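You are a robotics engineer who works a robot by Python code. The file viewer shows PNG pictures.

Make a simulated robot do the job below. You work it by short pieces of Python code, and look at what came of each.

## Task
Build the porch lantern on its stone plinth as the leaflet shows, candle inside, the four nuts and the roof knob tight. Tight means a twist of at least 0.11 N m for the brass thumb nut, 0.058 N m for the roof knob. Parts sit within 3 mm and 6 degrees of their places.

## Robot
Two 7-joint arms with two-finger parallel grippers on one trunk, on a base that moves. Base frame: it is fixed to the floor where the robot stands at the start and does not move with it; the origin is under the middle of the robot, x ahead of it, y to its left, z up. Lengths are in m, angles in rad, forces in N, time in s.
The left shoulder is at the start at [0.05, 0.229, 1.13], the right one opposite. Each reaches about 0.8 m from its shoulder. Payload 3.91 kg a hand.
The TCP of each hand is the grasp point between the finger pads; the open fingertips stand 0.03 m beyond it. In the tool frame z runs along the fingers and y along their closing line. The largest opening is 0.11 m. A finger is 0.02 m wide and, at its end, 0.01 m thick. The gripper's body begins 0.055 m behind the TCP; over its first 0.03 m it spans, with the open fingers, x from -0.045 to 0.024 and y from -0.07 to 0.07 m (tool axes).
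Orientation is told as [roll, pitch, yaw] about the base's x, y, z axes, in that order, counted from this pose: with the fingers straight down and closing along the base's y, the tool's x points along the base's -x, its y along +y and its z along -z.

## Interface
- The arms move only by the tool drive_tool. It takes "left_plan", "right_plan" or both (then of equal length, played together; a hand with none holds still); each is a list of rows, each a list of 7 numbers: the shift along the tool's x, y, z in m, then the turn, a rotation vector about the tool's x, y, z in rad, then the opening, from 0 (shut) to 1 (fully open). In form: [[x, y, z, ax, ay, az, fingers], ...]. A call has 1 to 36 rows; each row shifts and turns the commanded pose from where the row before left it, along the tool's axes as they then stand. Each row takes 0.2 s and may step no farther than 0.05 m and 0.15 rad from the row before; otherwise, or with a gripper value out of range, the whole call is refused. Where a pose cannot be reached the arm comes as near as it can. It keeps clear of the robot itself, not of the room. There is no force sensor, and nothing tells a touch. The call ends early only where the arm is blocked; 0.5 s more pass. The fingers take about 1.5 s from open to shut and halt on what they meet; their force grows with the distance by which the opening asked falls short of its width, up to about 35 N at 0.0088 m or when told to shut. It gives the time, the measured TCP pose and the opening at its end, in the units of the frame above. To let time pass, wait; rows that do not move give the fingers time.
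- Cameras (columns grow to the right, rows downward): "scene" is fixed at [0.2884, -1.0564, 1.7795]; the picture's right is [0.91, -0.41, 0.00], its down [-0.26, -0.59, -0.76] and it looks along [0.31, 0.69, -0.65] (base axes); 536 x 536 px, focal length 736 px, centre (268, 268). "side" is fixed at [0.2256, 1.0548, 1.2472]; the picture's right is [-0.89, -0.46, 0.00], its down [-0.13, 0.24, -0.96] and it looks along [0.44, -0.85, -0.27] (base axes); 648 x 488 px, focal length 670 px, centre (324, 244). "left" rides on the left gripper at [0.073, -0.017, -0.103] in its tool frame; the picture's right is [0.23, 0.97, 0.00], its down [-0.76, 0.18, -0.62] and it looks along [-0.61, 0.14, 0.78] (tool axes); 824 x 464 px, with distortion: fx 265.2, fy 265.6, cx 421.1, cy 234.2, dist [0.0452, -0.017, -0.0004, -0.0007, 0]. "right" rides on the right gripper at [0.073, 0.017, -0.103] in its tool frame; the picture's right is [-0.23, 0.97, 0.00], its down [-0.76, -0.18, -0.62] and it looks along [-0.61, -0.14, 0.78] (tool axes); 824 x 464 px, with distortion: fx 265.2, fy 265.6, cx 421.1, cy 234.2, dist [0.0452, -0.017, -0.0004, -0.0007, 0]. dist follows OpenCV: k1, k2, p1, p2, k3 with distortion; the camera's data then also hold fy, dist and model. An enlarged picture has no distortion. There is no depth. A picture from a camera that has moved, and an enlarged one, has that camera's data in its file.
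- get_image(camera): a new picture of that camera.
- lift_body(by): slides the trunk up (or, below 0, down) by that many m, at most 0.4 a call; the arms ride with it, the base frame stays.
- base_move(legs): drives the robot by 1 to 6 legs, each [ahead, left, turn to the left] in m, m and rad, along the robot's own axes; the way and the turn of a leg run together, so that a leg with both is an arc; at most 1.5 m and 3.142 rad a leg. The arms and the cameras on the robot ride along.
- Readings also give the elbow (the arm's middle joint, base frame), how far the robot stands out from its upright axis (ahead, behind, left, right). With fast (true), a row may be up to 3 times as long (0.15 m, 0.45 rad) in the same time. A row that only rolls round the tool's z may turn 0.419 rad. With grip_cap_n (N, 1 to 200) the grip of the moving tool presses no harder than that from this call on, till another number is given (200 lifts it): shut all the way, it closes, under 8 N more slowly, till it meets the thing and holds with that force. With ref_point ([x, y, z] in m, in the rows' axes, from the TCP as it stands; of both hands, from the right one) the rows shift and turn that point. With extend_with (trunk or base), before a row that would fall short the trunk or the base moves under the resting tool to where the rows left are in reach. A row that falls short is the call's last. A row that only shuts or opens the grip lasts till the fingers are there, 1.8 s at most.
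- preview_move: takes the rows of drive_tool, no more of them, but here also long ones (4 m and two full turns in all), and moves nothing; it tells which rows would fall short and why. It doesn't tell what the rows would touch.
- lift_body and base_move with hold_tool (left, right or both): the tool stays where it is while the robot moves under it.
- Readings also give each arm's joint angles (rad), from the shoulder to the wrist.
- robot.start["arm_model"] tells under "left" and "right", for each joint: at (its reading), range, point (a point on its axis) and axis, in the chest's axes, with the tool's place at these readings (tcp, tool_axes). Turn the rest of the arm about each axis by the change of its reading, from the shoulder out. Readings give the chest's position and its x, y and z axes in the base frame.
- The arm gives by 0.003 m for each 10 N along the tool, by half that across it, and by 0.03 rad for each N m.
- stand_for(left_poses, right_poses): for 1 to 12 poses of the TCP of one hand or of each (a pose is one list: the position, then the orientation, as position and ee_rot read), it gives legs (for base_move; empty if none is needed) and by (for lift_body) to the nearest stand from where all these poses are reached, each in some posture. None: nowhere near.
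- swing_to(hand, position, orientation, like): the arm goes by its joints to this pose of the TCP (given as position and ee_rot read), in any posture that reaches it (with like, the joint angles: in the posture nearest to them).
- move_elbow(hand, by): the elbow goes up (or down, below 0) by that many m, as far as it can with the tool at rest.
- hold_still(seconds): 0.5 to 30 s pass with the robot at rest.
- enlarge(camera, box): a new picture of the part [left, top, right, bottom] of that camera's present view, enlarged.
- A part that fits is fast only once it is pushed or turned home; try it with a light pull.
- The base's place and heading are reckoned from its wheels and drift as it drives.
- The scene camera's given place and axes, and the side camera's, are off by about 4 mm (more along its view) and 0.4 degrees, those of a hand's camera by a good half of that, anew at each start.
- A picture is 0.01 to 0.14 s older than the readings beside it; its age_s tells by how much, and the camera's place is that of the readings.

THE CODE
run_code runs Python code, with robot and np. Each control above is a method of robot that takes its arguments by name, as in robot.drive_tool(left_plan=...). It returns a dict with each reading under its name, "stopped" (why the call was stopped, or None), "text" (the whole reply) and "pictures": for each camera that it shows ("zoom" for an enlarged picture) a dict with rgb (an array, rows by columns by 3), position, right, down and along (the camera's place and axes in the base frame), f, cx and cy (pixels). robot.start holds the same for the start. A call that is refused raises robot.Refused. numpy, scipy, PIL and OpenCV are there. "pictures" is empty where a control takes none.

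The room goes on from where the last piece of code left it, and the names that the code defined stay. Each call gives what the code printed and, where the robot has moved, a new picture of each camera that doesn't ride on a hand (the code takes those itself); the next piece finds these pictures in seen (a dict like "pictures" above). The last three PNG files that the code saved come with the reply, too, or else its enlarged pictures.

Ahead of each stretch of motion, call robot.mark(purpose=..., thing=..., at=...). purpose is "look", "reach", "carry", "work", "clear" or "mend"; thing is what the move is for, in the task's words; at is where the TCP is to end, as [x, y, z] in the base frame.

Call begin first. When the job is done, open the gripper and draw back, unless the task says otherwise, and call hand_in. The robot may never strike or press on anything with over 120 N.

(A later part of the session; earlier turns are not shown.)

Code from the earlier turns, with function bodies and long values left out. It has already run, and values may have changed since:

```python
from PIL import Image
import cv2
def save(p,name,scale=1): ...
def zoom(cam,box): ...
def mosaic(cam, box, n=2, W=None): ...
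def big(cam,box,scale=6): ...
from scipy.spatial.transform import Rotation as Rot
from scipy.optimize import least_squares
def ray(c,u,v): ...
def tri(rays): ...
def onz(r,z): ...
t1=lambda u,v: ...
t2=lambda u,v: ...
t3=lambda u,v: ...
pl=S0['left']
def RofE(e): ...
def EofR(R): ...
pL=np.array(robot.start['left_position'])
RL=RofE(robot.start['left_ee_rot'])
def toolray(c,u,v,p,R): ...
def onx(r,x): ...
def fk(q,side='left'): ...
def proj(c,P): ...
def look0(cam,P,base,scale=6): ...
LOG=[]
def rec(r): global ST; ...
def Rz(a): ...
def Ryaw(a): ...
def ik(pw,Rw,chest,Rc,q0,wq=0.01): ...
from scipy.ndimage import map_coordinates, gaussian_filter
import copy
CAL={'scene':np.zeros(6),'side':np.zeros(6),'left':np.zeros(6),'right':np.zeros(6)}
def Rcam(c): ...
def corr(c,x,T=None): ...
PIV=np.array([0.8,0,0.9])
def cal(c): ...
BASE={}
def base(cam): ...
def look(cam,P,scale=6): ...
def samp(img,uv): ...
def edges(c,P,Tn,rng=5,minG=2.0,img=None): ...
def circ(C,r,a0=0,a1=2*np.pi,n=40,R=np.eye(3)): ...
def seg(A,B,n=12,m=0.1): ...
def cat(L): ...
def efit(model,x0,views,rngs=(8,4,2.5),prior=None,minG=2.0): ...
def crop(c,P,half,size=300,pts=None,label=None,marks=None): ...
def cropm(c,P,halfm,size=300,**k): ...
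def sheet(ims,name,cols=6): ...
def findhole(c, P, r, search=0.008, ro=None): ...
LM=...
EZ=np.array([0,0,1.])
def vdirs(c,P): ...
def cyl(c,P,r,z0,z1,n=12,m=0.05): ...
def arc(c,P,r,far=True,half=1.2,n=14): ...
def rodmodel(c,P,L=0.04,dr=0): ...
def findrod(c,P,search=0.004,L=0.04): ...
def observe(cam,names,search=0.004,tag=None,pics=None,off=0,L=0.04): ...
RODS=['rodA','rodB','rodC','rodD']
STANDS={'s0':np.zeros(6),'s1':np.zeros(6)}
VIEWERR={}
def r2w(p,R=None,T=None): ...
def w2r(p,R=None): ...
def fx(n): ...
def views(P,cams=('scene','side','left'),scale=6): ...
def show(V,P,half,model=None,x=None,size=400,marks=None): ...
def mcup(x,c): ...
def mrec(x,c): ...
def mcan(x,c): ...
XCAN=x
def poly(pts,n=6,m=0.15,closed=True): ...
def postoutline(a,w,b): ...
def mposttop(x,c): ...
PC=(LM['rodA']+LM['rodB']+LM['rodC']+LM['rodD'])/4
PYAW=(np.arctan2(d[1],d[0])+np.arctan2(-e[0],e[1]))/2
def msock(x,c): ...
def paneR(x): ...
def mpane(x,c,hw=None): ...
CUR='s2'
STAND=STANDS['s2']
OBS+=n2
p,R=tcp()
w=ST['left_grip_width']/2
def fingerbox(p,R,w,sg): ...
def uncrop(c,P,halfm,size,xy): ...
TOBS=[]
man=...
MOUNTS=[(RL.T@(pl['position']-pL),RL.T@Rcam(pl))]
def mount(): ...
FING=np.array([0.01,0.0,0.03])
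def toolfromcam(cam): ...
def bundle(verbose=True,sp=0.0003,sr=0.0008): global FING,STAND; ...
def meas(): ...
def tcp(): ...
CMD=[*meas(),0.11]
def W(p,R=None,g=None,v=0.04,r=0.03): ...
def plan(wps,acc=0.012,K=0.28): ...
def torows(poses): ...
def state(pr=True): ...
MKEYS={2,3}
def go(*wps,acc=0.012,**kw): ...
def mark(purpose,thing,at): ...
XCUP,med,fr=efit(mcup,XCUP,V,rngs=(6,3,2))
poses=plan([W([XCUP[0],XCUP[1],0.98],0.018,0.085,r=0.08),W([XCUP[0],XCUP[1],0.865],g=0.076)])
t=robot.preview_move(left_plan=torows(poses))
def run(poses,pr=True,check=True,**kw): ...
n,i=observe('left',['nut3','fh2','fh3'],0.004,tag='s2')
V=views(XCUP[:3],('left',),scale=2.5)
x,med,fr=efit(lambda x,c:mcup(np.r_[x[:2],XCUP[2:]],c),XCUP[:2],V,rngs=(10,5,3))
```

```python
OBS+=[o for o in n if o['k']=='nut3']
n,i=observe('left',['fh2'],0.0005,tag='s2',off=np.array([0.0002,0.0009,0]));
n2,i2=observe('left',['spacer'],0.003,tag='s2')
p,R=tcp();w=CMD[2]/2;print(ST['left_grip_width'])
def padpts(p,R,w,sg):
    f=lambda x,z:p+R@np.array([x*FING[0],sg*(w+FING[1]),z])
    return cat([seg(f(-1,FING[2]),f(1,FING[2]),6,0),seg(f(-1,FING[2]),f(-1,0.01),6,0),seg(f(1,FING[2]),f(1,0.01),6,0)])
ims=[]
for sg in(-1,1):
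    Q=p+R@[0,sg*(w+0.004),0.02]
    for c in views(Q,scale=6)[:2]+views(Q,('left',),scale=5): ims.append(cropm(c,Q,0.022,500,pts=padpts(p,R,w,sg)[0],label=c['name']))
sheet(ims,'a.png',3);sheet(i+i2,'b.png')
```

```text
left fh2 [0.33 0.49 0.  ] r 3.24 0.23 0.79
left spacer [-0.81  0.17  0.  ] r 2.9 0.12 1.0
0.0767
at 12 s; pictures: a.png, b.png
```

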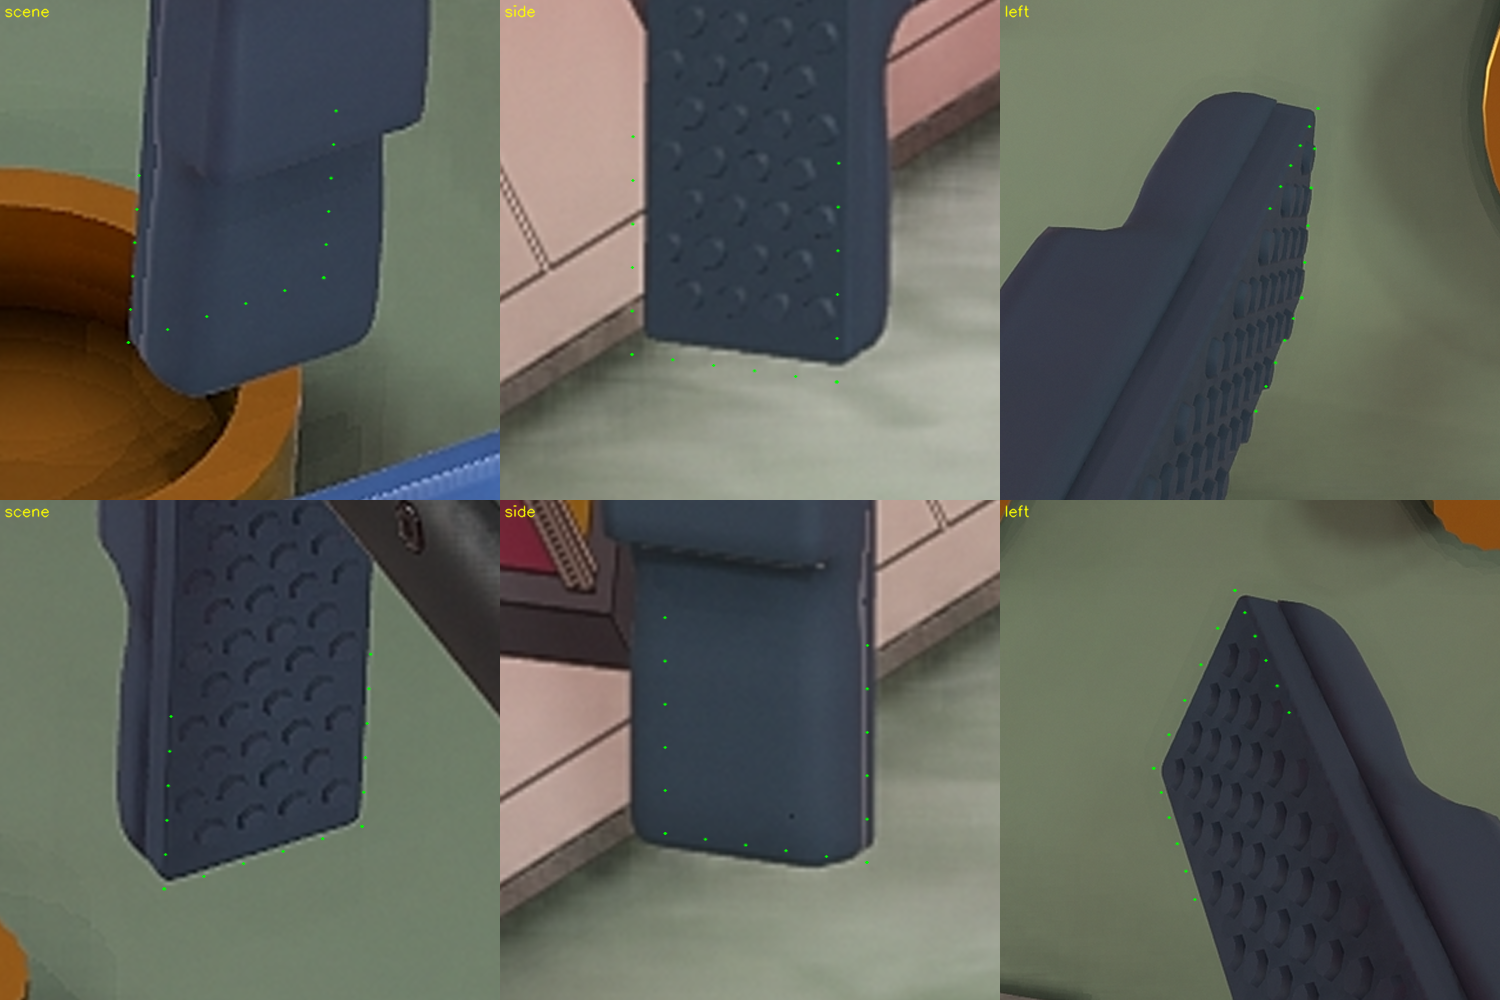

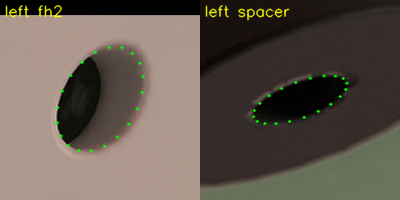

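```python
def addtool(man,w,wreal):
    p,R=tcp()
    for (sg,cam),lst in man.items():
        Q=p+R@[0,sg*(w+0.004),0.02];z=look(cam,Q,5 if cam=='left' else 6);c=cal(z)
        for sx,xy in lst:
            TOBS.append(dict(cam={a:b for a,b in z.items() if a not in('rgb','_s')},uv=uncrop(c,Q,0.022,500,xy),sx=sx,sg=sg,w=wreal,tag=CUR,log=len(LOG)-1))
addtool({(-1,'left'):[(1,(316,111))],(1,'left'):[(1,(243,94)),(-1,(160,270))],(1,'scene'):[(1,(166,381)),(-1,(360,322))],(-1,'scene'):[(1,(130,337))],(-1,'side'):[(1,(344,365)),(-1,(145,338))],(1,'side'):[(1,(375,347))]},w,0.0767/2)
OBS+=n2
_m=(np.mean([m[0] for m in MOUNTS],0),Rot.from_matrix(np.array([m[1] for m in MOUNTS])).mean().as_matrix())
MOUNT=list(_m)
def mount(): return MOUNT
print([m[0] for m in MOUNTS])
bundle()
state()
V=views(XCUP[:3],('scene','side'),scale=5)+views(XCUP[:3],('left',),scale=2.5);XCUP,med,fr=efit(mcup,XCUP,V,rngs=(6,3,2));print(XCUP,med,fr)
sheet(show(V,XCUP[:3],0.04,mcup,XCUP,500),'a.png')
```

```text
[array([ 0.0738, -0.017 , -0.1024]), array([ 0.0739, -0.0165, -0.1029]), array([ 0.0748, -0.0172, -0.1028]), array([ 0.0742, -0.0165, -0.1048])]
rms mm 0.035 tool 0.114 worst [('scene', 1, 'rodA', array([ 0.08, -0.13])), ('scene', 1, 'rodB', array([-0.08,  0.11])), ('scene', 1, 'rodC', array([ 0.11, -0.04]))]
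shift of landmarks {'rodB': array([ 1.74, -0.02, -1.01]), 'post2': array([ 0.72, -1.33, -1.18]), 'nut3': array([ 1.23, -0.59, -1.43])} fing [ 9.7776  0.7415 29.9527]
scene [ 0.92  1.99 -2.46 -0.36  3.23  3.47] +- [1.8  0.85 1.61 0.4  1.1  0.96]
side [ 2.82  3.56  1.7   0.15 -3.85  0.09] +- [1.58 0.76 1.23 0.47 1.36 0.45]
left [-2.42  1.62  1.19  3.48 -0.88 -1.43] +- [0.17 0.25 0.35 0.85 0.96 0.88]
s0 [ 0.01  0.02  0.01  0.02 -0.   -0.05]
s1 [  4.47 -15.95  -0.05   0.07   0.07 -28.53]
s2 [  6.49 -17.3    0.06  -0.26   0.23 -29.89]
('left', -1) [ 0.03  0.04 -0.02 -0.12  0.07 -0.03]
('left', 1) [-0.   -0.03  0.04  0.28 -0.06 -0.02]
('left', 2) [ 0.2   0.02 -0.08  0.15  0.12 -0.61]
('left', 3) [-0.16 -0.1  -0.07  0.04 -0.22  0.32]
('right', -1) [-0.02 -0.01  0.03  0.04 -0.14  0.05]
pitch 0.09989510063583047
t 12.2 tcp [ 0.7955 -0.1419  0.8661] rpy [-0.0012  0.0049  0.0195] | off cmd mm [-0.09  0.63  1.07] mrad [-1.2  4.7  2.4] rd [ 0.2 -0.7 -1.5] grip 0.0767 q [ 1.36  1.2  -1.88  1.76 -1.75  1.09 -1.71] chest z 1.2291
[ 0.796  -0.142   0.7959  0.0267  0.0213  0.0156] 0.2737574814987271 0.8873720136518771
at 12 s; pictures: a.png
```

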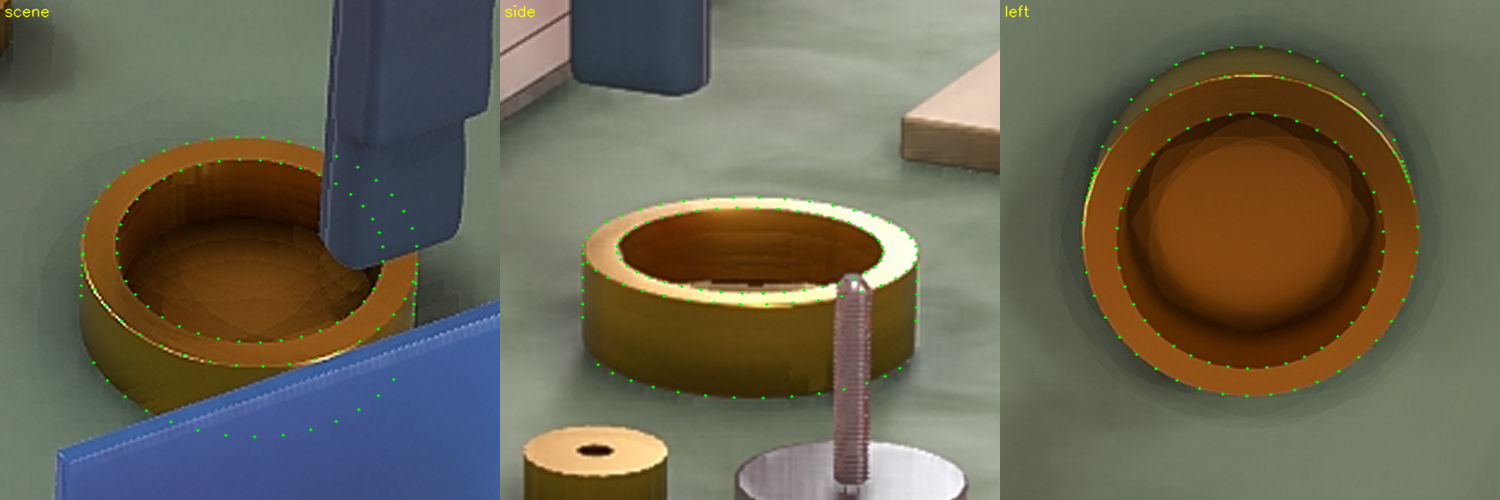

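```python
def plinth():
    global PC,PYAW,PTOP,RZ
    PC=(LM['rodA']+LM['rodB']+LM['rodC']+LM['rodD'])/4+[-0.0002,0,0];RZ=PC[2];PTOP=RZ-0.1504
    d=(LM['rodB']-LM['rodA']+LM['rodD']-LM['rodC']);e=(LM['rodA']-LM['rodC']+LM['rodB']-LM['rodD'])
    PYAW=(np.arctan2(d[1],d[0])+np.arctan2(-e[0],e[1]))/2
plinth();print(PC,PYAW,PTOP)
def cmdw(): return r2w(CMD[0],CMD[1])
def grip(g,**kw):
    p,R=cmdw();run([(p,R,g)],check=False,**kw)
TAB=0.780
go(W([XCUP[0],XCUP[1]-0.0004,TAB+0.0365],0.018,v=0.02))
grip(0.0,grip_cap_n=20)
pg,Rg=tcp();HELD=Rg.T@(XCUP[:3]-pg);print('cup top in tool',HELD)
mark('carry','candle cup',[PC[0],PC[1],PTOP+0.033])
go(W([XCUP[0],XCUP[1],0.93],r=0.06),W([0.85,0.0,1.03],r=0.06),W([PC[0],PC[1],1.025],r=0.025),W([PC[0],PC[1],PTOP+0.0365+0.008],v=0.03))
p,R=tcp();Pc=p+R@np.array([HELD[0],0,HELD[2]])
V=views(Pc,('scene','side'),scale=6)+views(Pc,('left',),scale=2)
x,med,fr=efit(lambda x,c:mcup(np.r_[x,XCUP[3:]],c),Pc,V,rngs=(8,4,2));print('cup',x,(x-Pc)*1000,'to recess',(x-PC)[:2]*1000,med,fr)
sheet(show(V,Pc,0.045,mcup,np.r_[x,XCUP[3:]],550,marks=circ(np.r_[PC[:2],PTOP],0.028,n=60)[0]),'a.png')
```

```text
[0.9189 0.1177 0.9592] 0.017953469231906938 0.808798764290117
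t 13.5 tcp [ 0.7973 -0.1439  0.8234] rpy [-0.0273  0.002   0.0172] | off cmd mm [ 1.29 -1.47  6.89] mrad [-27.4   1.5  -0.8] rd [0.2 0.  1.3] grip 0.0762 q [ 1.26  1.14 -1.89  1.66 -1.78  0.97 -1.72] chest z 1.23
t 17.4 tcp [ 0.7989 -0.1465  0.8264] rpy [-0.0128 -0.0044  0.0186] | off cmd mm [ 2.87 -4.08  9.88] mrad [-12.7  -4.6   0.6] rd [-1.7  0.9  0.9] grip 0.0 q [ 1.27  1.14 -1.89  1.66 -1.78  0.99 -1.71] chest z 1.2297
cup top in tool [0.0029 0.0049 0.0304]
t 21.7 tcp [0.9182 0.1172 0.8526] rpy [-0.0029  0.0012  0.0166] | off cmd mm [-0.78 -0.48 -0.67] mrad [-2.9  1.2 -1.4] rd [ 1.4  0.5 -1.9] grip 0.0 q [ 1.28  1.53 -1.93  1.24 -1.34  0.95 -2.68] chest z 1.2285
cup [0.9144 0.116  0.8225] [-0.8063 -1.086   0.3333] to recess [-4.5493 -1.708 ] 0.9884652493921252 0.5108695652173914
at 22 s; pictures: scene, side, a.png
```

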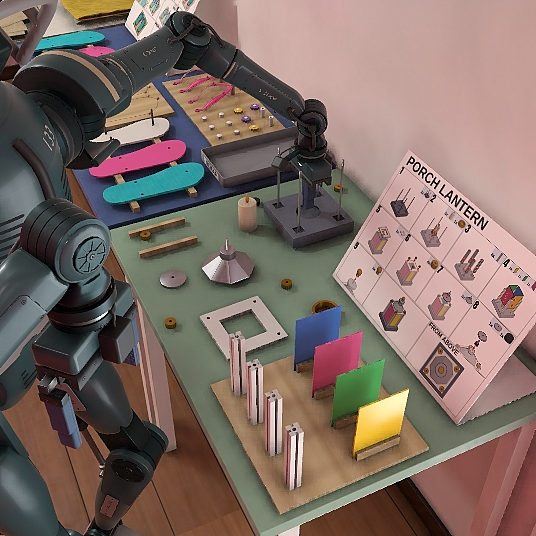

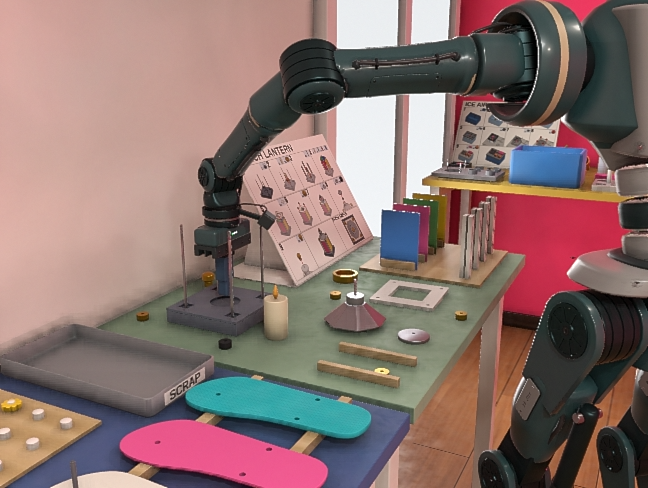

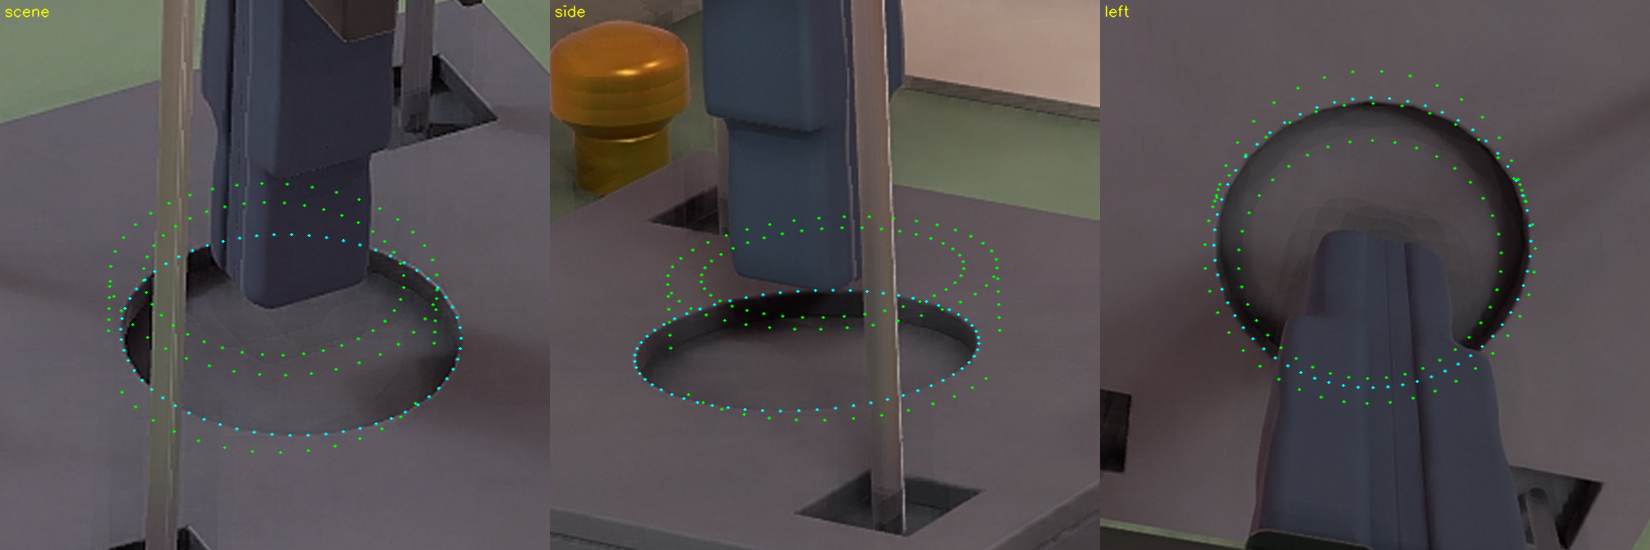

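```python
print(list(BASE.keys()))
ks=list(BASE.keys())
Image.fromarray(np.vstack([cv2.resize(BASE[k]['rgb'][0:330,150:700],None,fx=2,fy=2,interpolation=cv2.INTER_CUBIC) for k in ks[-3:-1]])).save('a.png')
V=views(XCUP[:3]+[0.01,-0.01,0],('scene','side'),scale=4)
sheet(show(V,XCUP[:3]+[0.01,-0.01,0],0.08,mcup,XCUP,700),'b.png')
for s in LOG[-4:]: print(s['text'])
```

```text
[('left', 2), ('left', 3), ('left', 4), ('left', 5), ('left', 6), ('left', 7)]
clock: 12.2
left_position: [0.793, -0.1256, 0.8645]
left_ee_rot: [-0.003, 0.003, 0.047]
left_grip_width: 0.0767
left_joint angles: [1.361, 1.199, -1.88, 1.756, -1.751, 1.093, -1.71]
left_elbow: [0.728, 0.1322, 1.1979]
right_position: [0.3443, -0.515, 1.186]
right_ee_rot: [0.002, -0.001, -0.773]
right_grip_width: 0.1102
right_joint angles: [1.592, 0.932, -1.065, 2.103, -1.276, 2.009, -1.902]
right_elbow: [0.0985, -0.622, 1.2428]
left joints allow a turn about the tool's z of: [1.222, -4.712]
trunk travel left (down, up): [-0.45, 0.053]
robot x, y, heading: [0.2454, -0.1135, -0.768]
stands out: [0.461, 0.295, 0.576, 0.536]
chest position: [0.2439, -0.1116, 1.2291]
chest axes: [[0.7171, -0.697, 0.0], [0.697, 0.7171, 0.0001], [0.0, 0.0, 1.0]]
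clock: 13.5
left_position: [0.7948, -0.1267, 0.8246]
left_ee_rot: [-0.025, 0.0, 0.047]
left_grip_width: 0.0762
left_joint angles: [1.265, 1.143, -1.89, 1.665, -1.777, 0.972, -1.721]
left_elbow: [0.7287, 0.1199, 1.1817]
right_position: [0.3446, -0.5151, 1.1861]
right_ee_rot: [0.004, -0.003, -0.773]
right_grip_width: 0.1102
right_joint angles: [1.59, 0.934, -1.065, 2.103, -1.278, 2.007, -1.902]
right_elbow: [0.0985, -0.622, 1.2428]
left joints allow a turn about the tool's z of: [1.222, -4.712]
trunk travel left (down, up): [-0.45, 0.053]
robot x, y, heading: [0.2453, -0.1134, -0.768]
stands out: [0.462, 0.295, 0.567, 0.537]
chest position: [0.2421, -0.1109, 1.23]
chest axes: [[0.7172, -0.6968, 0.0018], [0.6968, 0.7173, 0.001], [-0.002, 0.0006, 1.0]]
clock: 17.4
left_position: [0.7946, -0.1285, 0.8272]
left_ee_rot: [-0.013, -0.005, 0.049]
left_grip_width: 0.0
left_joint angles: [1.267, 1.136, -1.887, 1.663, -1.782, 0.988, -1.71]
left_elbow: [0.7277, 0.1159, 1.1807]
right_position: [0.3435, -0.5166, 1.1868]
right_ee_rot: [0.004, -0.003, -0.773]
right_grip_width: 0.1102
right_joint angles: [1.59, 0.932, -1.065, 2.103, -1.276, 2.009, -1.902]
right_elbow: [0.0985, -0.622, 1.2428]
left joints allow a turn about the tool's z of: [1.222, -4.712]
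trunk travel left (down, up): [-0.45, 0.053]
robot x, y, heading: [0.2454, -0.1135, -0.768]
stands out: [0.464, 0.295, 0.566, 0.538]
chest position: [0.2413, -0.1117, 1.2297]
chest axes: [[0.7171, -0.6969, 0.0014], [0.6969, 0.7171, 0.0013], [-0.0019, 0.0, 1.0]]
clock: 21.7
left_position: [0.909, 0.1384, 0.8507]
left_ee_rot: [-0.002, 0.002, 0.048]
left_grip_width: 0.0
left_joint angles: [1.281, 1.529, -1.934, 1.244, -1.34, 0.953, -2.681]
left_elbow: [0.6754, 0.2237, 1.2126]
right_position: [0.3449, -0.5157, 1.1868]
right_ee_rot: [0.002, -0.001, -0.773]
right_grip_width: 0.1102
right_joint angles: [1.6, 0.932, -1.07, 2.1, -1.271, 2.009, -1.902]
right_elbow: [0.0985, -0.622, 1.2428]
left joints allow a turn about the tool's z of: [0.175, -5.585]
trunk travel left (down, up): [-0.45, 0.053]
robot x, y, heading: [0.2454, -0.1135, -0.768]
stands out: [0.399, 0.295, 0.698, 0.536]
chest position: [0.244, -0.1116, 1.2285]
chest axes: [[0.7171, -0.697, 0.0], [0.697, 0.7171, 0.0], [0.0, 0.0, 1.0]]
at 22 s; pictures: a.png, b.png
```

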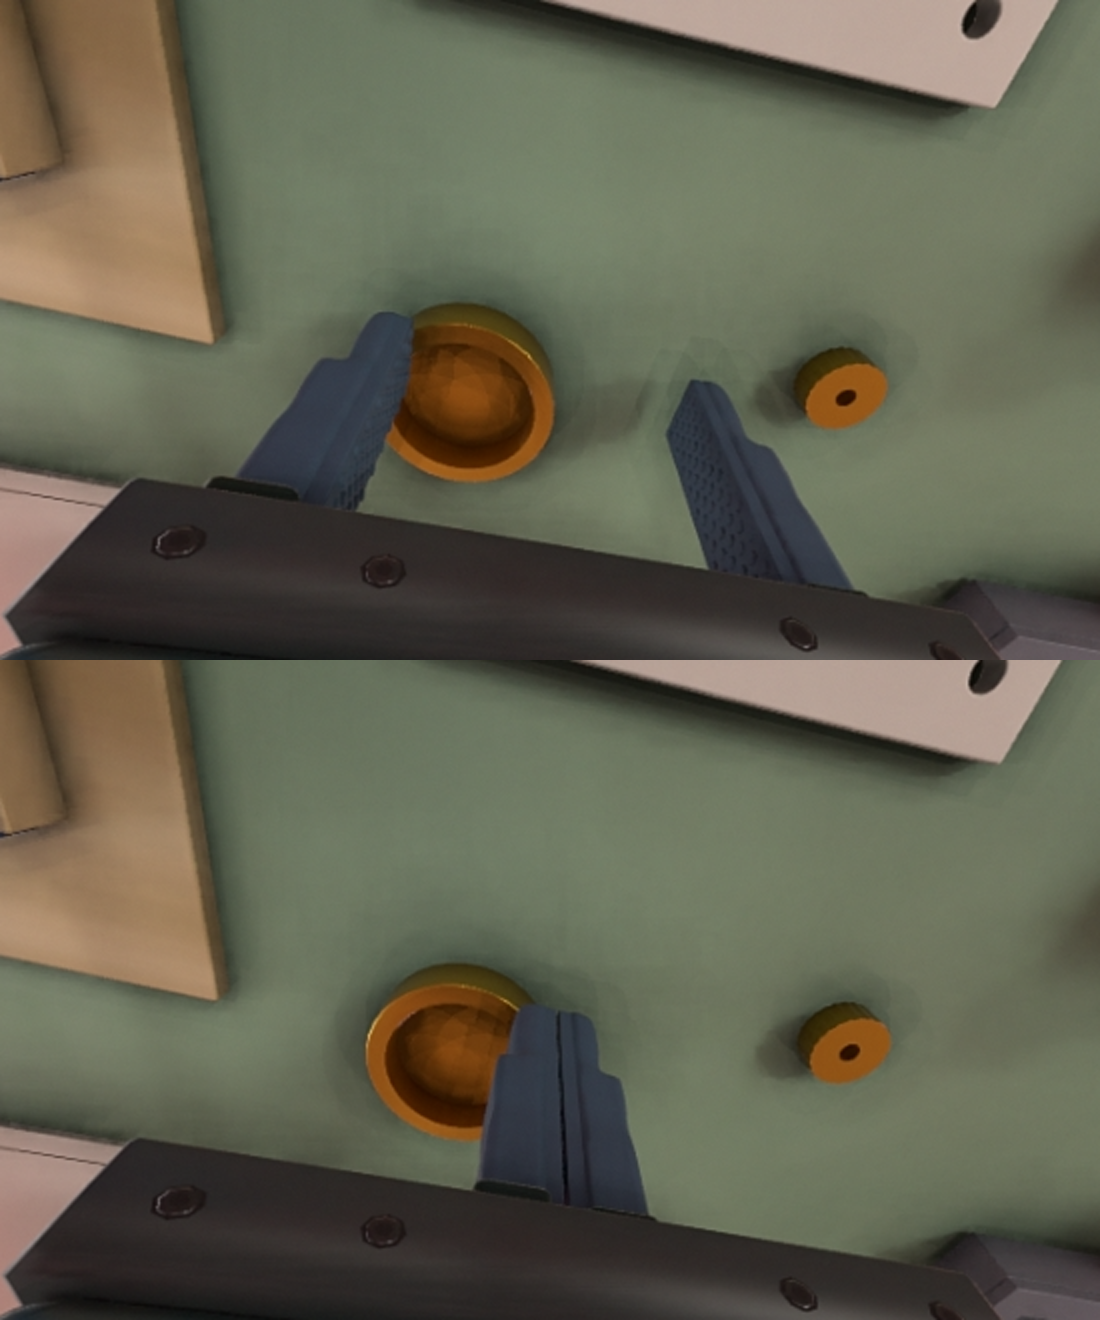

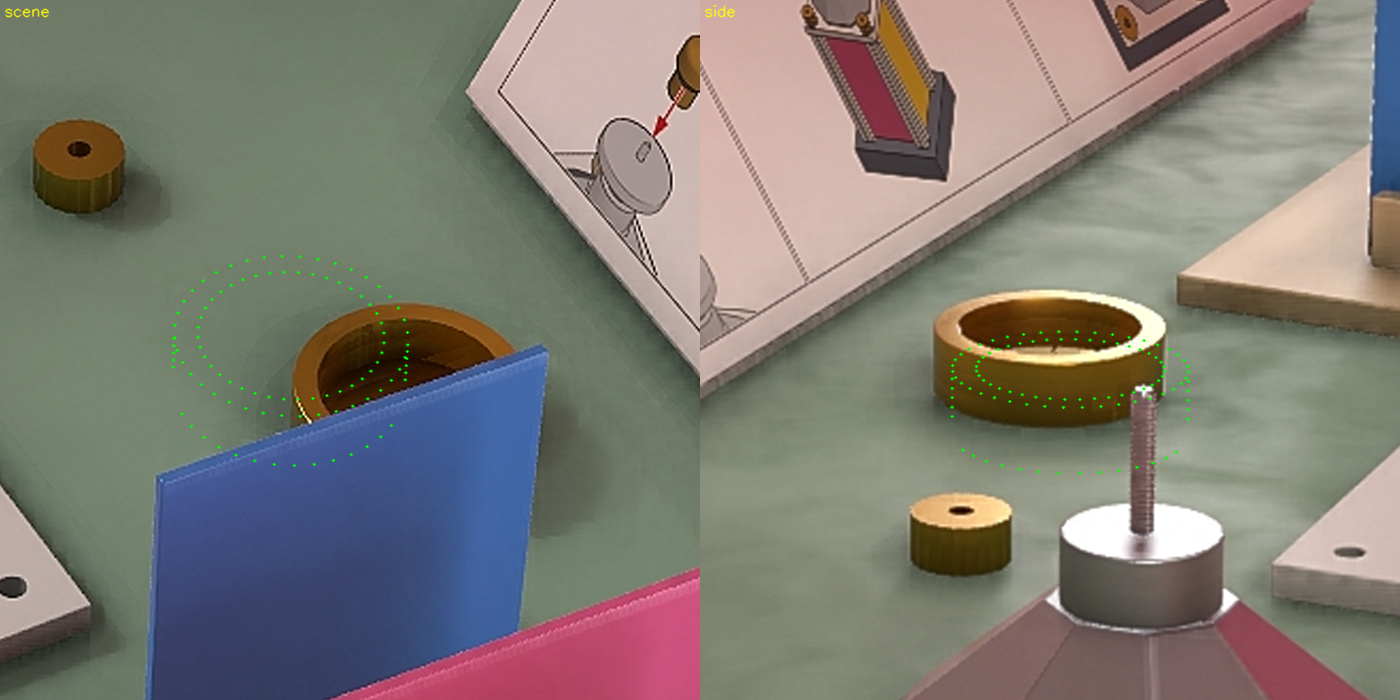

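```python
def coarse(model,x0,V,idx=(0,1),rad=0.03,step=0.001):
    x0=np.array(x0,float);Gs=[]
    for c in V:
        img=gaussian_filter(c['rgb'].astype(np.float32),(1.5,1.5,0));Gs.append(np.sqrt(np.sqrt((np.gradient(img,axis=0)**2+np.gradient(img,axis=1)**2).sum(2))))
    best=None;g=np.arange(-rad,rad+1e-9,step);M=[model(x0,c)[0] for c in V]
    for a in g:
        for b in g:
            d=np.zeros(3);d[idx[0]]=a;d[idx[1]]=b;v=0
            for c,G,m in zip(V,Gs,M):
                uv=proj(c,m+d);v+=map_coordinates(G,[uv[:,1]-.5,uv[:,0]-.5],order=1).mean()
            if best is None or v>best[0]: best=(v,d)
    x0[:3]+=best[1];return x0
def mcupxy(x,c): return mcup(np.r_[x[:2],XCUP[2:]],c)
x=coarse(mcup,XCUP+np.r_[0.015,-0.025,0,0,0,0],V,rad=0.015)
x,med,fr=efit(mcupxy,x[:2],V,rngs=(3,2));print(x,x-XCUP[:2],med,fr);XCUP[:2]=x
ims=show(V,XCUP[:3],0.04,mcup,XCUP,400)
def ok(tol=0.003):
    p,R=tcp();pc,Rc=cmdw();e=np.linalg.norm(p-pc)
    if e>tol: raise RuntimeError('off command by %.1f mm'%(e*1000))
mark('mend','candle cup',[XCUP[0],XCUP[1],TAB+0.0365])
go(W([PC[0],PC[1],1.02],g=0.03,r=0.025),W([0.83,-0.03,1.02],g=0.07,r=0.06),W([XCUP[0],XCUP[1],0.93],g=0.08,r=0.06),W([XCUP[0],XCUP[1],TAB+0.016+0.03+0.006],v=0.03))
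V=views(XCUP[:3],('left',),scale=2.2)+views(XCUP[:3],('side',))
x,med,fr=efit(mcupxy,XCUP[:2],V,rngs=(8,4,2));print(x,x-XCUP[:2],med,fr)
sheet(ims+show(V,XCUP[:3],0.05,mcup,XCUP,400),'a.png')
```

```text
[ 0.8137 -0.1676] [ 0.0176 -0.0256] 0.196980754806597 0.9367088607594937
t 25.8 tcp [ 0.814  -0.1677  0.8316] rpy [0.0009 0.0006 0.0139] | off cmd mm [ 0.31 -0.13 -0.37] mrad [ 0.9  0.6 -4.1] rd [-1.2  0.  -0.5] grip 0.0799 q [ 1.2   1.07 -1.74  1.58 -1.77  1.08 -1.76] chest z 1.2316
[ 0.8156 -0.1674] [0.0019 0.0001] 0.677867670940404 0.7133757961783439
at 26 s; pictures: scene, side, a.png
```

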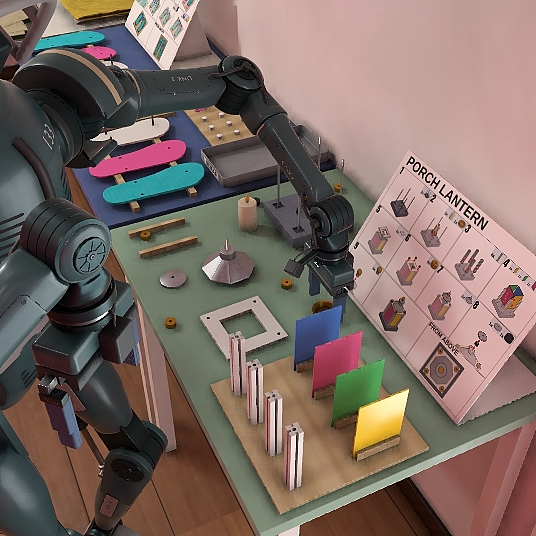

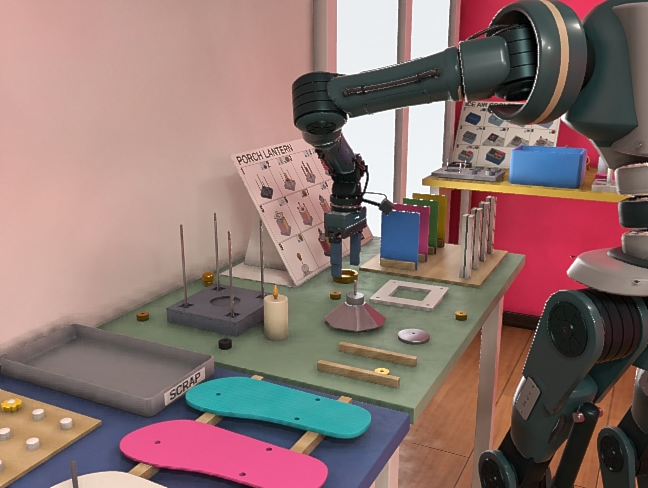

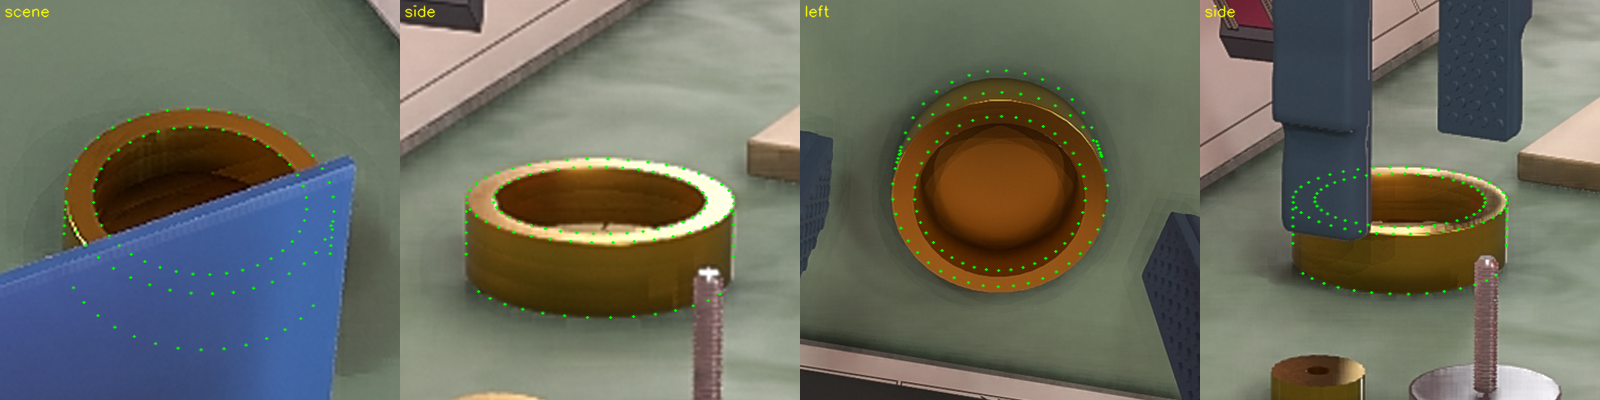

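```python
b=robot.get_image(camera='left')['pictures']['left'];print(b['position']-base('left')['position'],b['along']-base('left')['along'],b['age_s'])
n,i=observe('left',['nut3','fh2'],0.004,tag='s2')
def toolcheck(name='a.png',w=None,cams=('scene','side')):
    p,R=tcp();w=ST['left_grip_width']/2 if w is None else w;ims=[]
    for sg in(-1,1):
        Q=p+R@[0,sg*(w+0.004),0.02]
        for c in views(Q,cams): ims.append(cropm(c,Q,0.022,500,pts=padpts(p,R,w,sg)[0],label=c['name']))
    sheet(ims,name,2)
toolcheck()
```

```text
[0. 0. 0.] [0. 0. 0.] 0.098
left nut3 [1.68 0.8  0.  ] r 2.88 0.05 1.0
at 26 s; pictures: a.png
```

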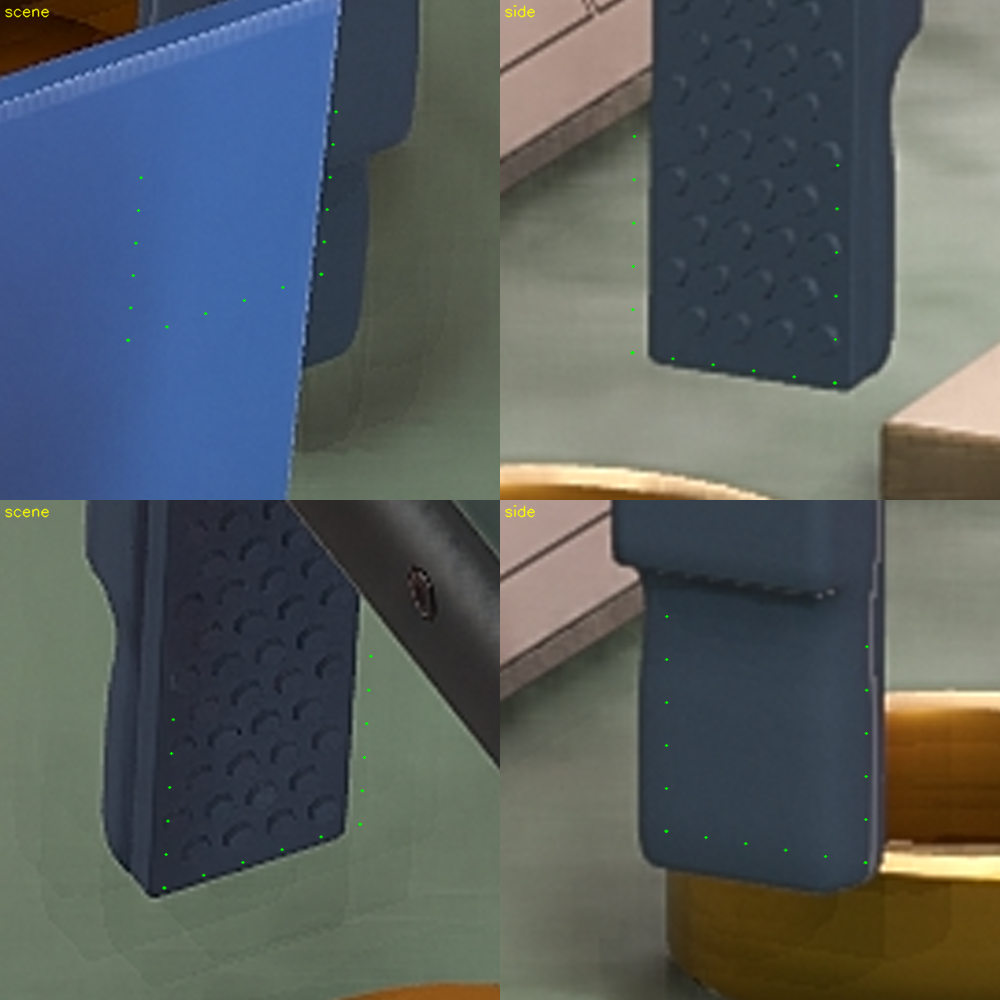

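```python
OBS+=n
go(W([XCUP[0]+0.0012,XCUP[1],TAB+0.037],v=0.02));ok()
V=views(XCUP[:3],('left',),scale=2.2);x,med,fr=efit(mcupxy,XCUP[:2]+[0.0015,0],V,rngs=(8,4,2));print(x-XCUP[:2],med,fr)
assert np.linalg.norm(x-XCUP[:2])<0.004 and fr>0.5
grip(0.0,grip_cap_n=20);assert 0.048<ST['left_grip_width']<0.056
def mcuptool(x,c):
    # held cup: centre of the rim, seen only ahead of and behind the fingers
    return cat([circ(x[:3],XCUP[3],a-0.9,a+0.9,12) for a in(0,np.pi)]+[circ(x[:3],XCUP[4],a-0.9,a+0.9,12) for a in(0,np.pi)]+[arc(c,x[:3]-EZ*XCUP[5],XCUP[3],False,0.8)])
mark('carry','candle cup',[PC[0],PC[1],PTOP+0.033])
go(W([XCUP[0],XCUP[1],0.93],r=0.06),W([0.84,-0.01,1.03],r=0.06),W([PC[0],PC[1],1.025],r=0.025),W([PC[0]+0.0008,PC[1],PTOP+0.0365+0.005],v=0.03))
p,R=tcp();Pc=p-EZ*0.0205
V=views(Pc,('scene','side'),scale=6)
x=coarse(mcuptool,Pc,V,rad=0.004,step=0.0005)
x,med,fr=efit(mcuptool,x,V,rngs=(4,2));print('cup',x,(x-Pc)*1000,'to recess',(x-PC)[:2]*1000,'gap',x[2]-0.016-PTOP,med,fr)
V+=views(Pc,('left',),scale=2)
sheet(show(V,Pc,0.045,mcuptool,x,550,marks=circ(np.r_[PC[:2],PTOP],0.028,n=60)[0]),'a.png')
```

```text
t 26.7 tcp [ 0.8146 -0.1693  0.8169] rpy [0.0009 0.0008 0.0126] | off cmd mm [-0.23 -1.75 -0.08] mrad [ 0.9  0.8 -5.4] rd [0.6 1.3 0.1] grip 0.0799 q [ 1.17  1.05 -1.75  1.53 -1.78  1.05 -1.77] chest z 1.2316
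[ 0.0004 -0.0009] 0.2666709750142964 0.8076923076923077
t 28.5 tcp [ 0.8146 -0.1692  0.8169] rpy [0.0006 0.0006 0.0124] | off cmd mm [-0.3  -1.69 -0.07] mrad [ 0.6  0.6 -5.6] rd [0.7 1.4 0.1] grip 0.0532 q [ 1.17  1.05 -1.75  1.53 -1.78  1.05 -1.77] chest z 1.2316
t 32.9 tcp [0.9214 0.1187 0.8481] rpy [0.0005 0.0015 0.0127] | off cmd mm [ 1.69  0.99 -2.24] mrad [ 0.5  1.5 -5.3] rd [ 0.3 -2.   0.5] grip 0.0532 q [ 1.09  1.51 -1.75  1.22 -1.34  0.94 -2.7 ] chest z 1.2324
cup [0.921  0.1168 0.8273] [-0.4702 -1.8859 -0.2873] to recess [ 2.0202 -0.8963] gap 0.0024731898551670906 0.47595304718545145 0.6538461538461539
at 33 s; pictures: scene, side, a.png
```

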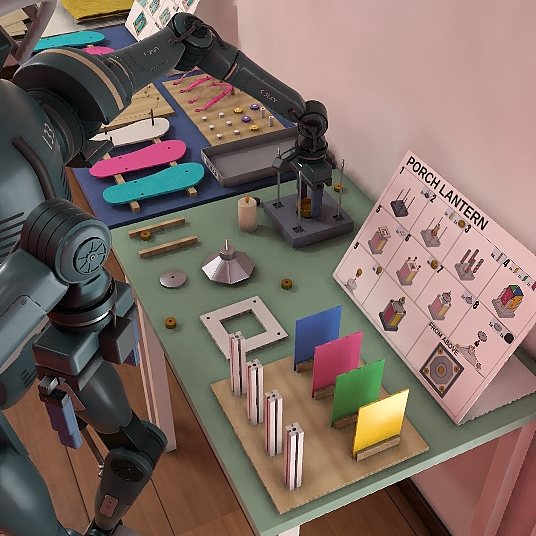

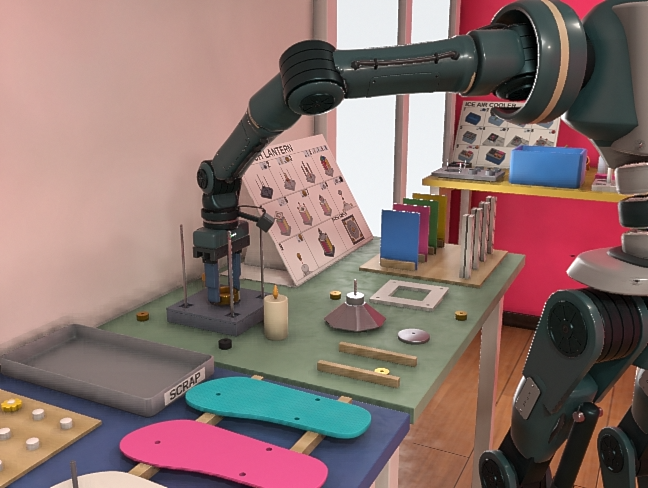

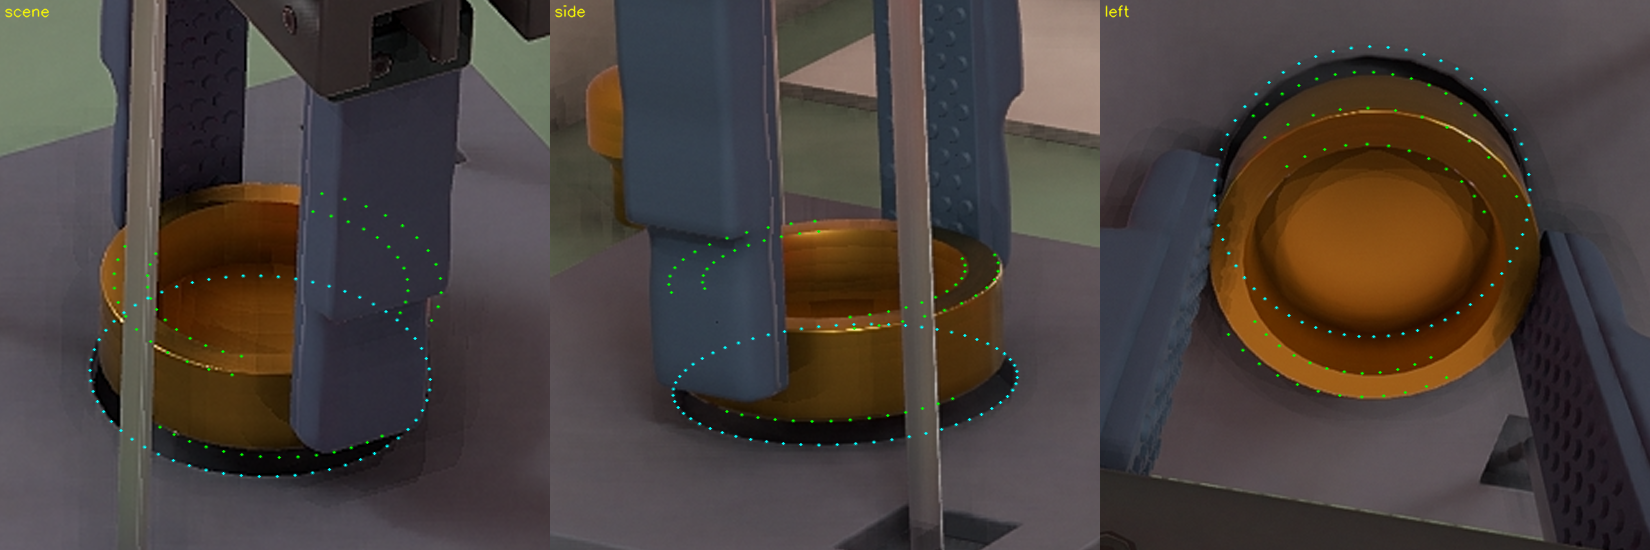

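```python
def box(c,h,R=np.eye(3)): return (np.array(c,float),np.array(h,float),R)
def handboxes(p=None,R=None,w=None,m=0.0015):
    if p is None: p,R=tcp()
    w=ST['left_grip_width']/2 if w is None else w;B=[]
    for sg in(-1,1):
        B.append(box(p+R@[0,sg*(w+0.0058),0.019],[0.01+m,0.005+m*0.5,0.011+m],R))
        B.append(box(p+R@[0,sg*(w+0.0078),-0.024],[0.0115+m,0.007+m*0.5,0.032+m],R))
    B.append(box(p+R@[0,0,-0.08],[0.025+m,0.058+m,0.027+m],R));B.append(box(p+R@[-0.035,0,-0.085],[0.012,0.018,0.02],R))
    return B
def rodboxes(): return [box(np.r_[LM[k][:2],RZ-0.075],[0.003,0.003,0.076]) for k in RODS]
def hidden(c,P,B,eps=0.002):
    o=c['position'];h=np.zeros(len(P),bool)
    for C_,H,R in B:
        a=R.T@(o-C_);d=(P-o)@R;L=np.linalg.norm(d,axis=1);d=np.where(abs(d)<1e-12,1e-12,d)
        t1_=(-H-a)/d;t2_=(H-a)/d;tn=np.minimum(t1_,t2_).max(1);tf=np.maximum(t1_,t2_).min(1)
        h|=(tn<tf)&(tn<1-eps/L)&(tf>0)
    return h
def masked(model,x0,V,B):
    M={id(c):~hidden(c,model(np.array(x0,float),c)[0],B) for c in V}
    def f(x,c):
        P,T=model(x,c);k=M.get(id(c))
        return (P,T) if k is None else (P[k],T[k])
    return f
def mcup3(x,c): return cat([circ(x[:3],XCUP[3],n=60),circ(x[:3],XCUP[4],n=60),cyl(c,x[:3],XCUP[3],-0.013,-0.002,8),arc(c,x[:3]-EZ*XCUP[5],XCUP[3],False,1.3,24)])
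x0=np.r_[PC[:2]+[0.0003,0],Pc[2]]
m=masked(mcup3,x0,V,handboxes()+rodboxes())
x,med,fr=efit(m,x0,V[:2],rngs=(5,3,2));print('cup',x,(x-Pc)*1000,'to recess',(x-PC)[:2]*1000,'gap',x[2]-0.016-PTOP,med,fr)
sheet(show(V[:2],Pc,0.04,m,x,700,marks=circ(np.r_[PC[:2],PTOP],0.028,n=60)[0]),'a.png')
toolcheck('b.png')
```

```text
cup [0.9195 0.1183 0.828 ] [-1.9538 -0.4418  0.4728] to recess [0.5366 0.5478] gap 0.003233343359773988 0.4044274494444717 0.9064748201438849
at 33 s; pictures: a.png, b.png
```

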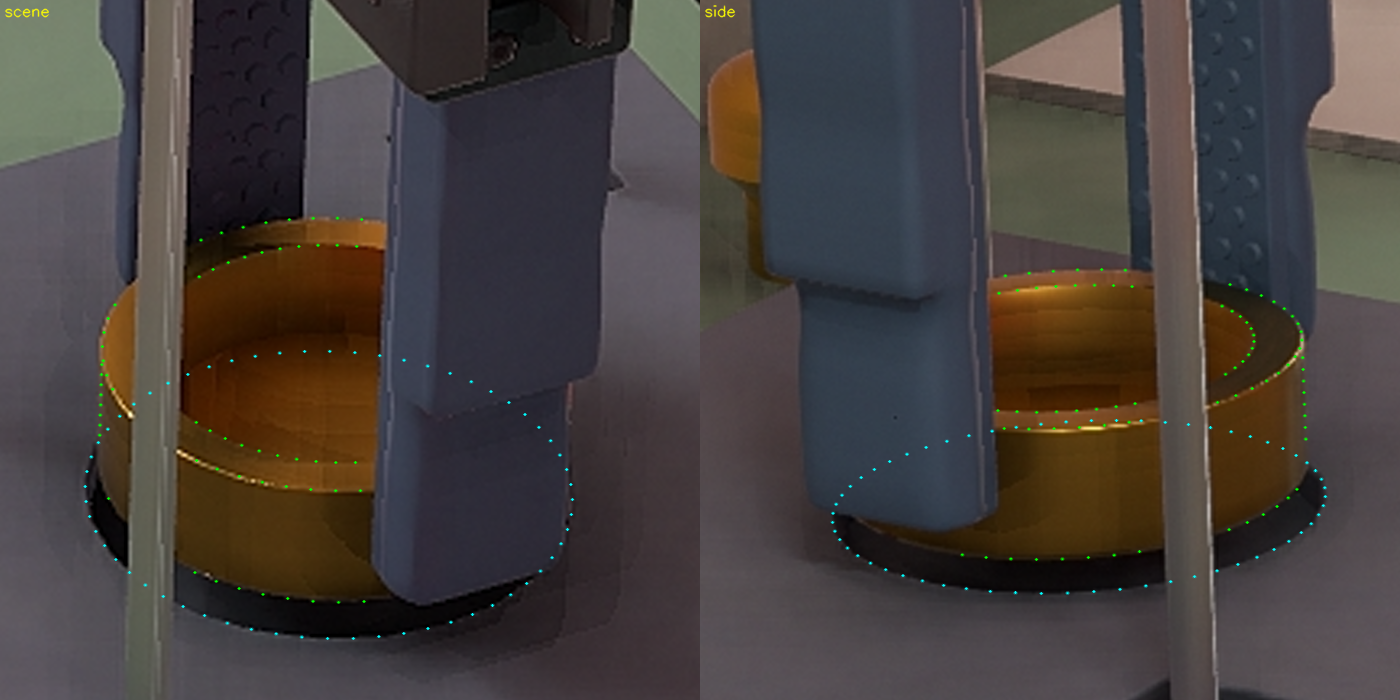

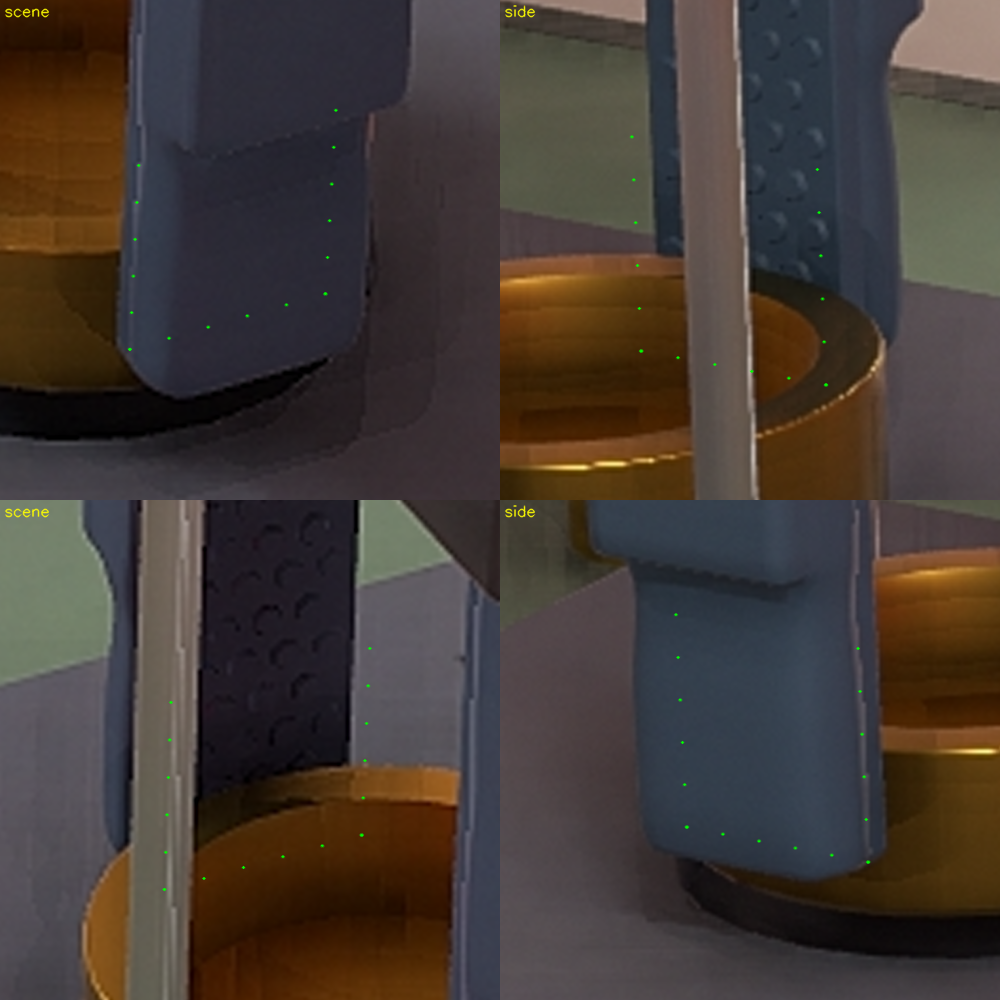

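```python
def rel(d,**k):
    return W(cmdw()[0]+np.array(d,float),**k)
go(rel([-0.0005,-0.0005,-0.0074],v=0.004))
x0=np.r_[PC[:2],PTOP+0.012];V=views(x0,('scene','side'))
m=masked(mcup3,x0,V,handboxes()+rodboxes()+[box(np.r_[PC[:2],PTOP-0.005],[.07,.07,.005])])
x,med,fr=efit(m,x0,V,rngs=(6,3,2));print('cup',x,'to recess',(x-PC)[:2]*1000,'rim above plinth',x[2]-PTOP,med,fr)
ims=show(V,x0,0.04,m,x,600)
Pc=XCAN[:3]+EZ*0.04;V=views(Pc,('scene','side'),scale=5)
m=masked(mcan,XCAN,V,handboxes()+rodboxes());XCAN,med,fr=efit(m,XCAN+np.r_[0.001,-0.002,-0.002,0,0],V,rngs=(8,4,2));print(XCAN,med,fr)
sheet(ims+show(V,Pc,0.06,m,XCAN,600),'a.png',2)
```

```text
t 33.8 tcp [0.9204 0.1177 0.842 ] rpy [-0.0015 -0.0005  0.0119] | off cmd mm [ 1.19  0.45 -0.93] mrad [-1.5 -0.5 -6.1] rd [-0.2 -0.3  0.6] grip 0.0532 q [ 1.08  1.5  -1.76  1.21 -1.33  0.93 -2.7 ] chest z 1.2324
cup [0.9184 0.1176 0.8215] to recess [-0.5752 -0.1701] rim above plinth 0.012707609835495903 0.3103181499054931 0.831858407079646
[0.7873 0.1542 0.7802 0.02   0.07  ] 0.18872745453754405 0.9405940594059405
at 34 s; pictures: scene, side, a.png
```

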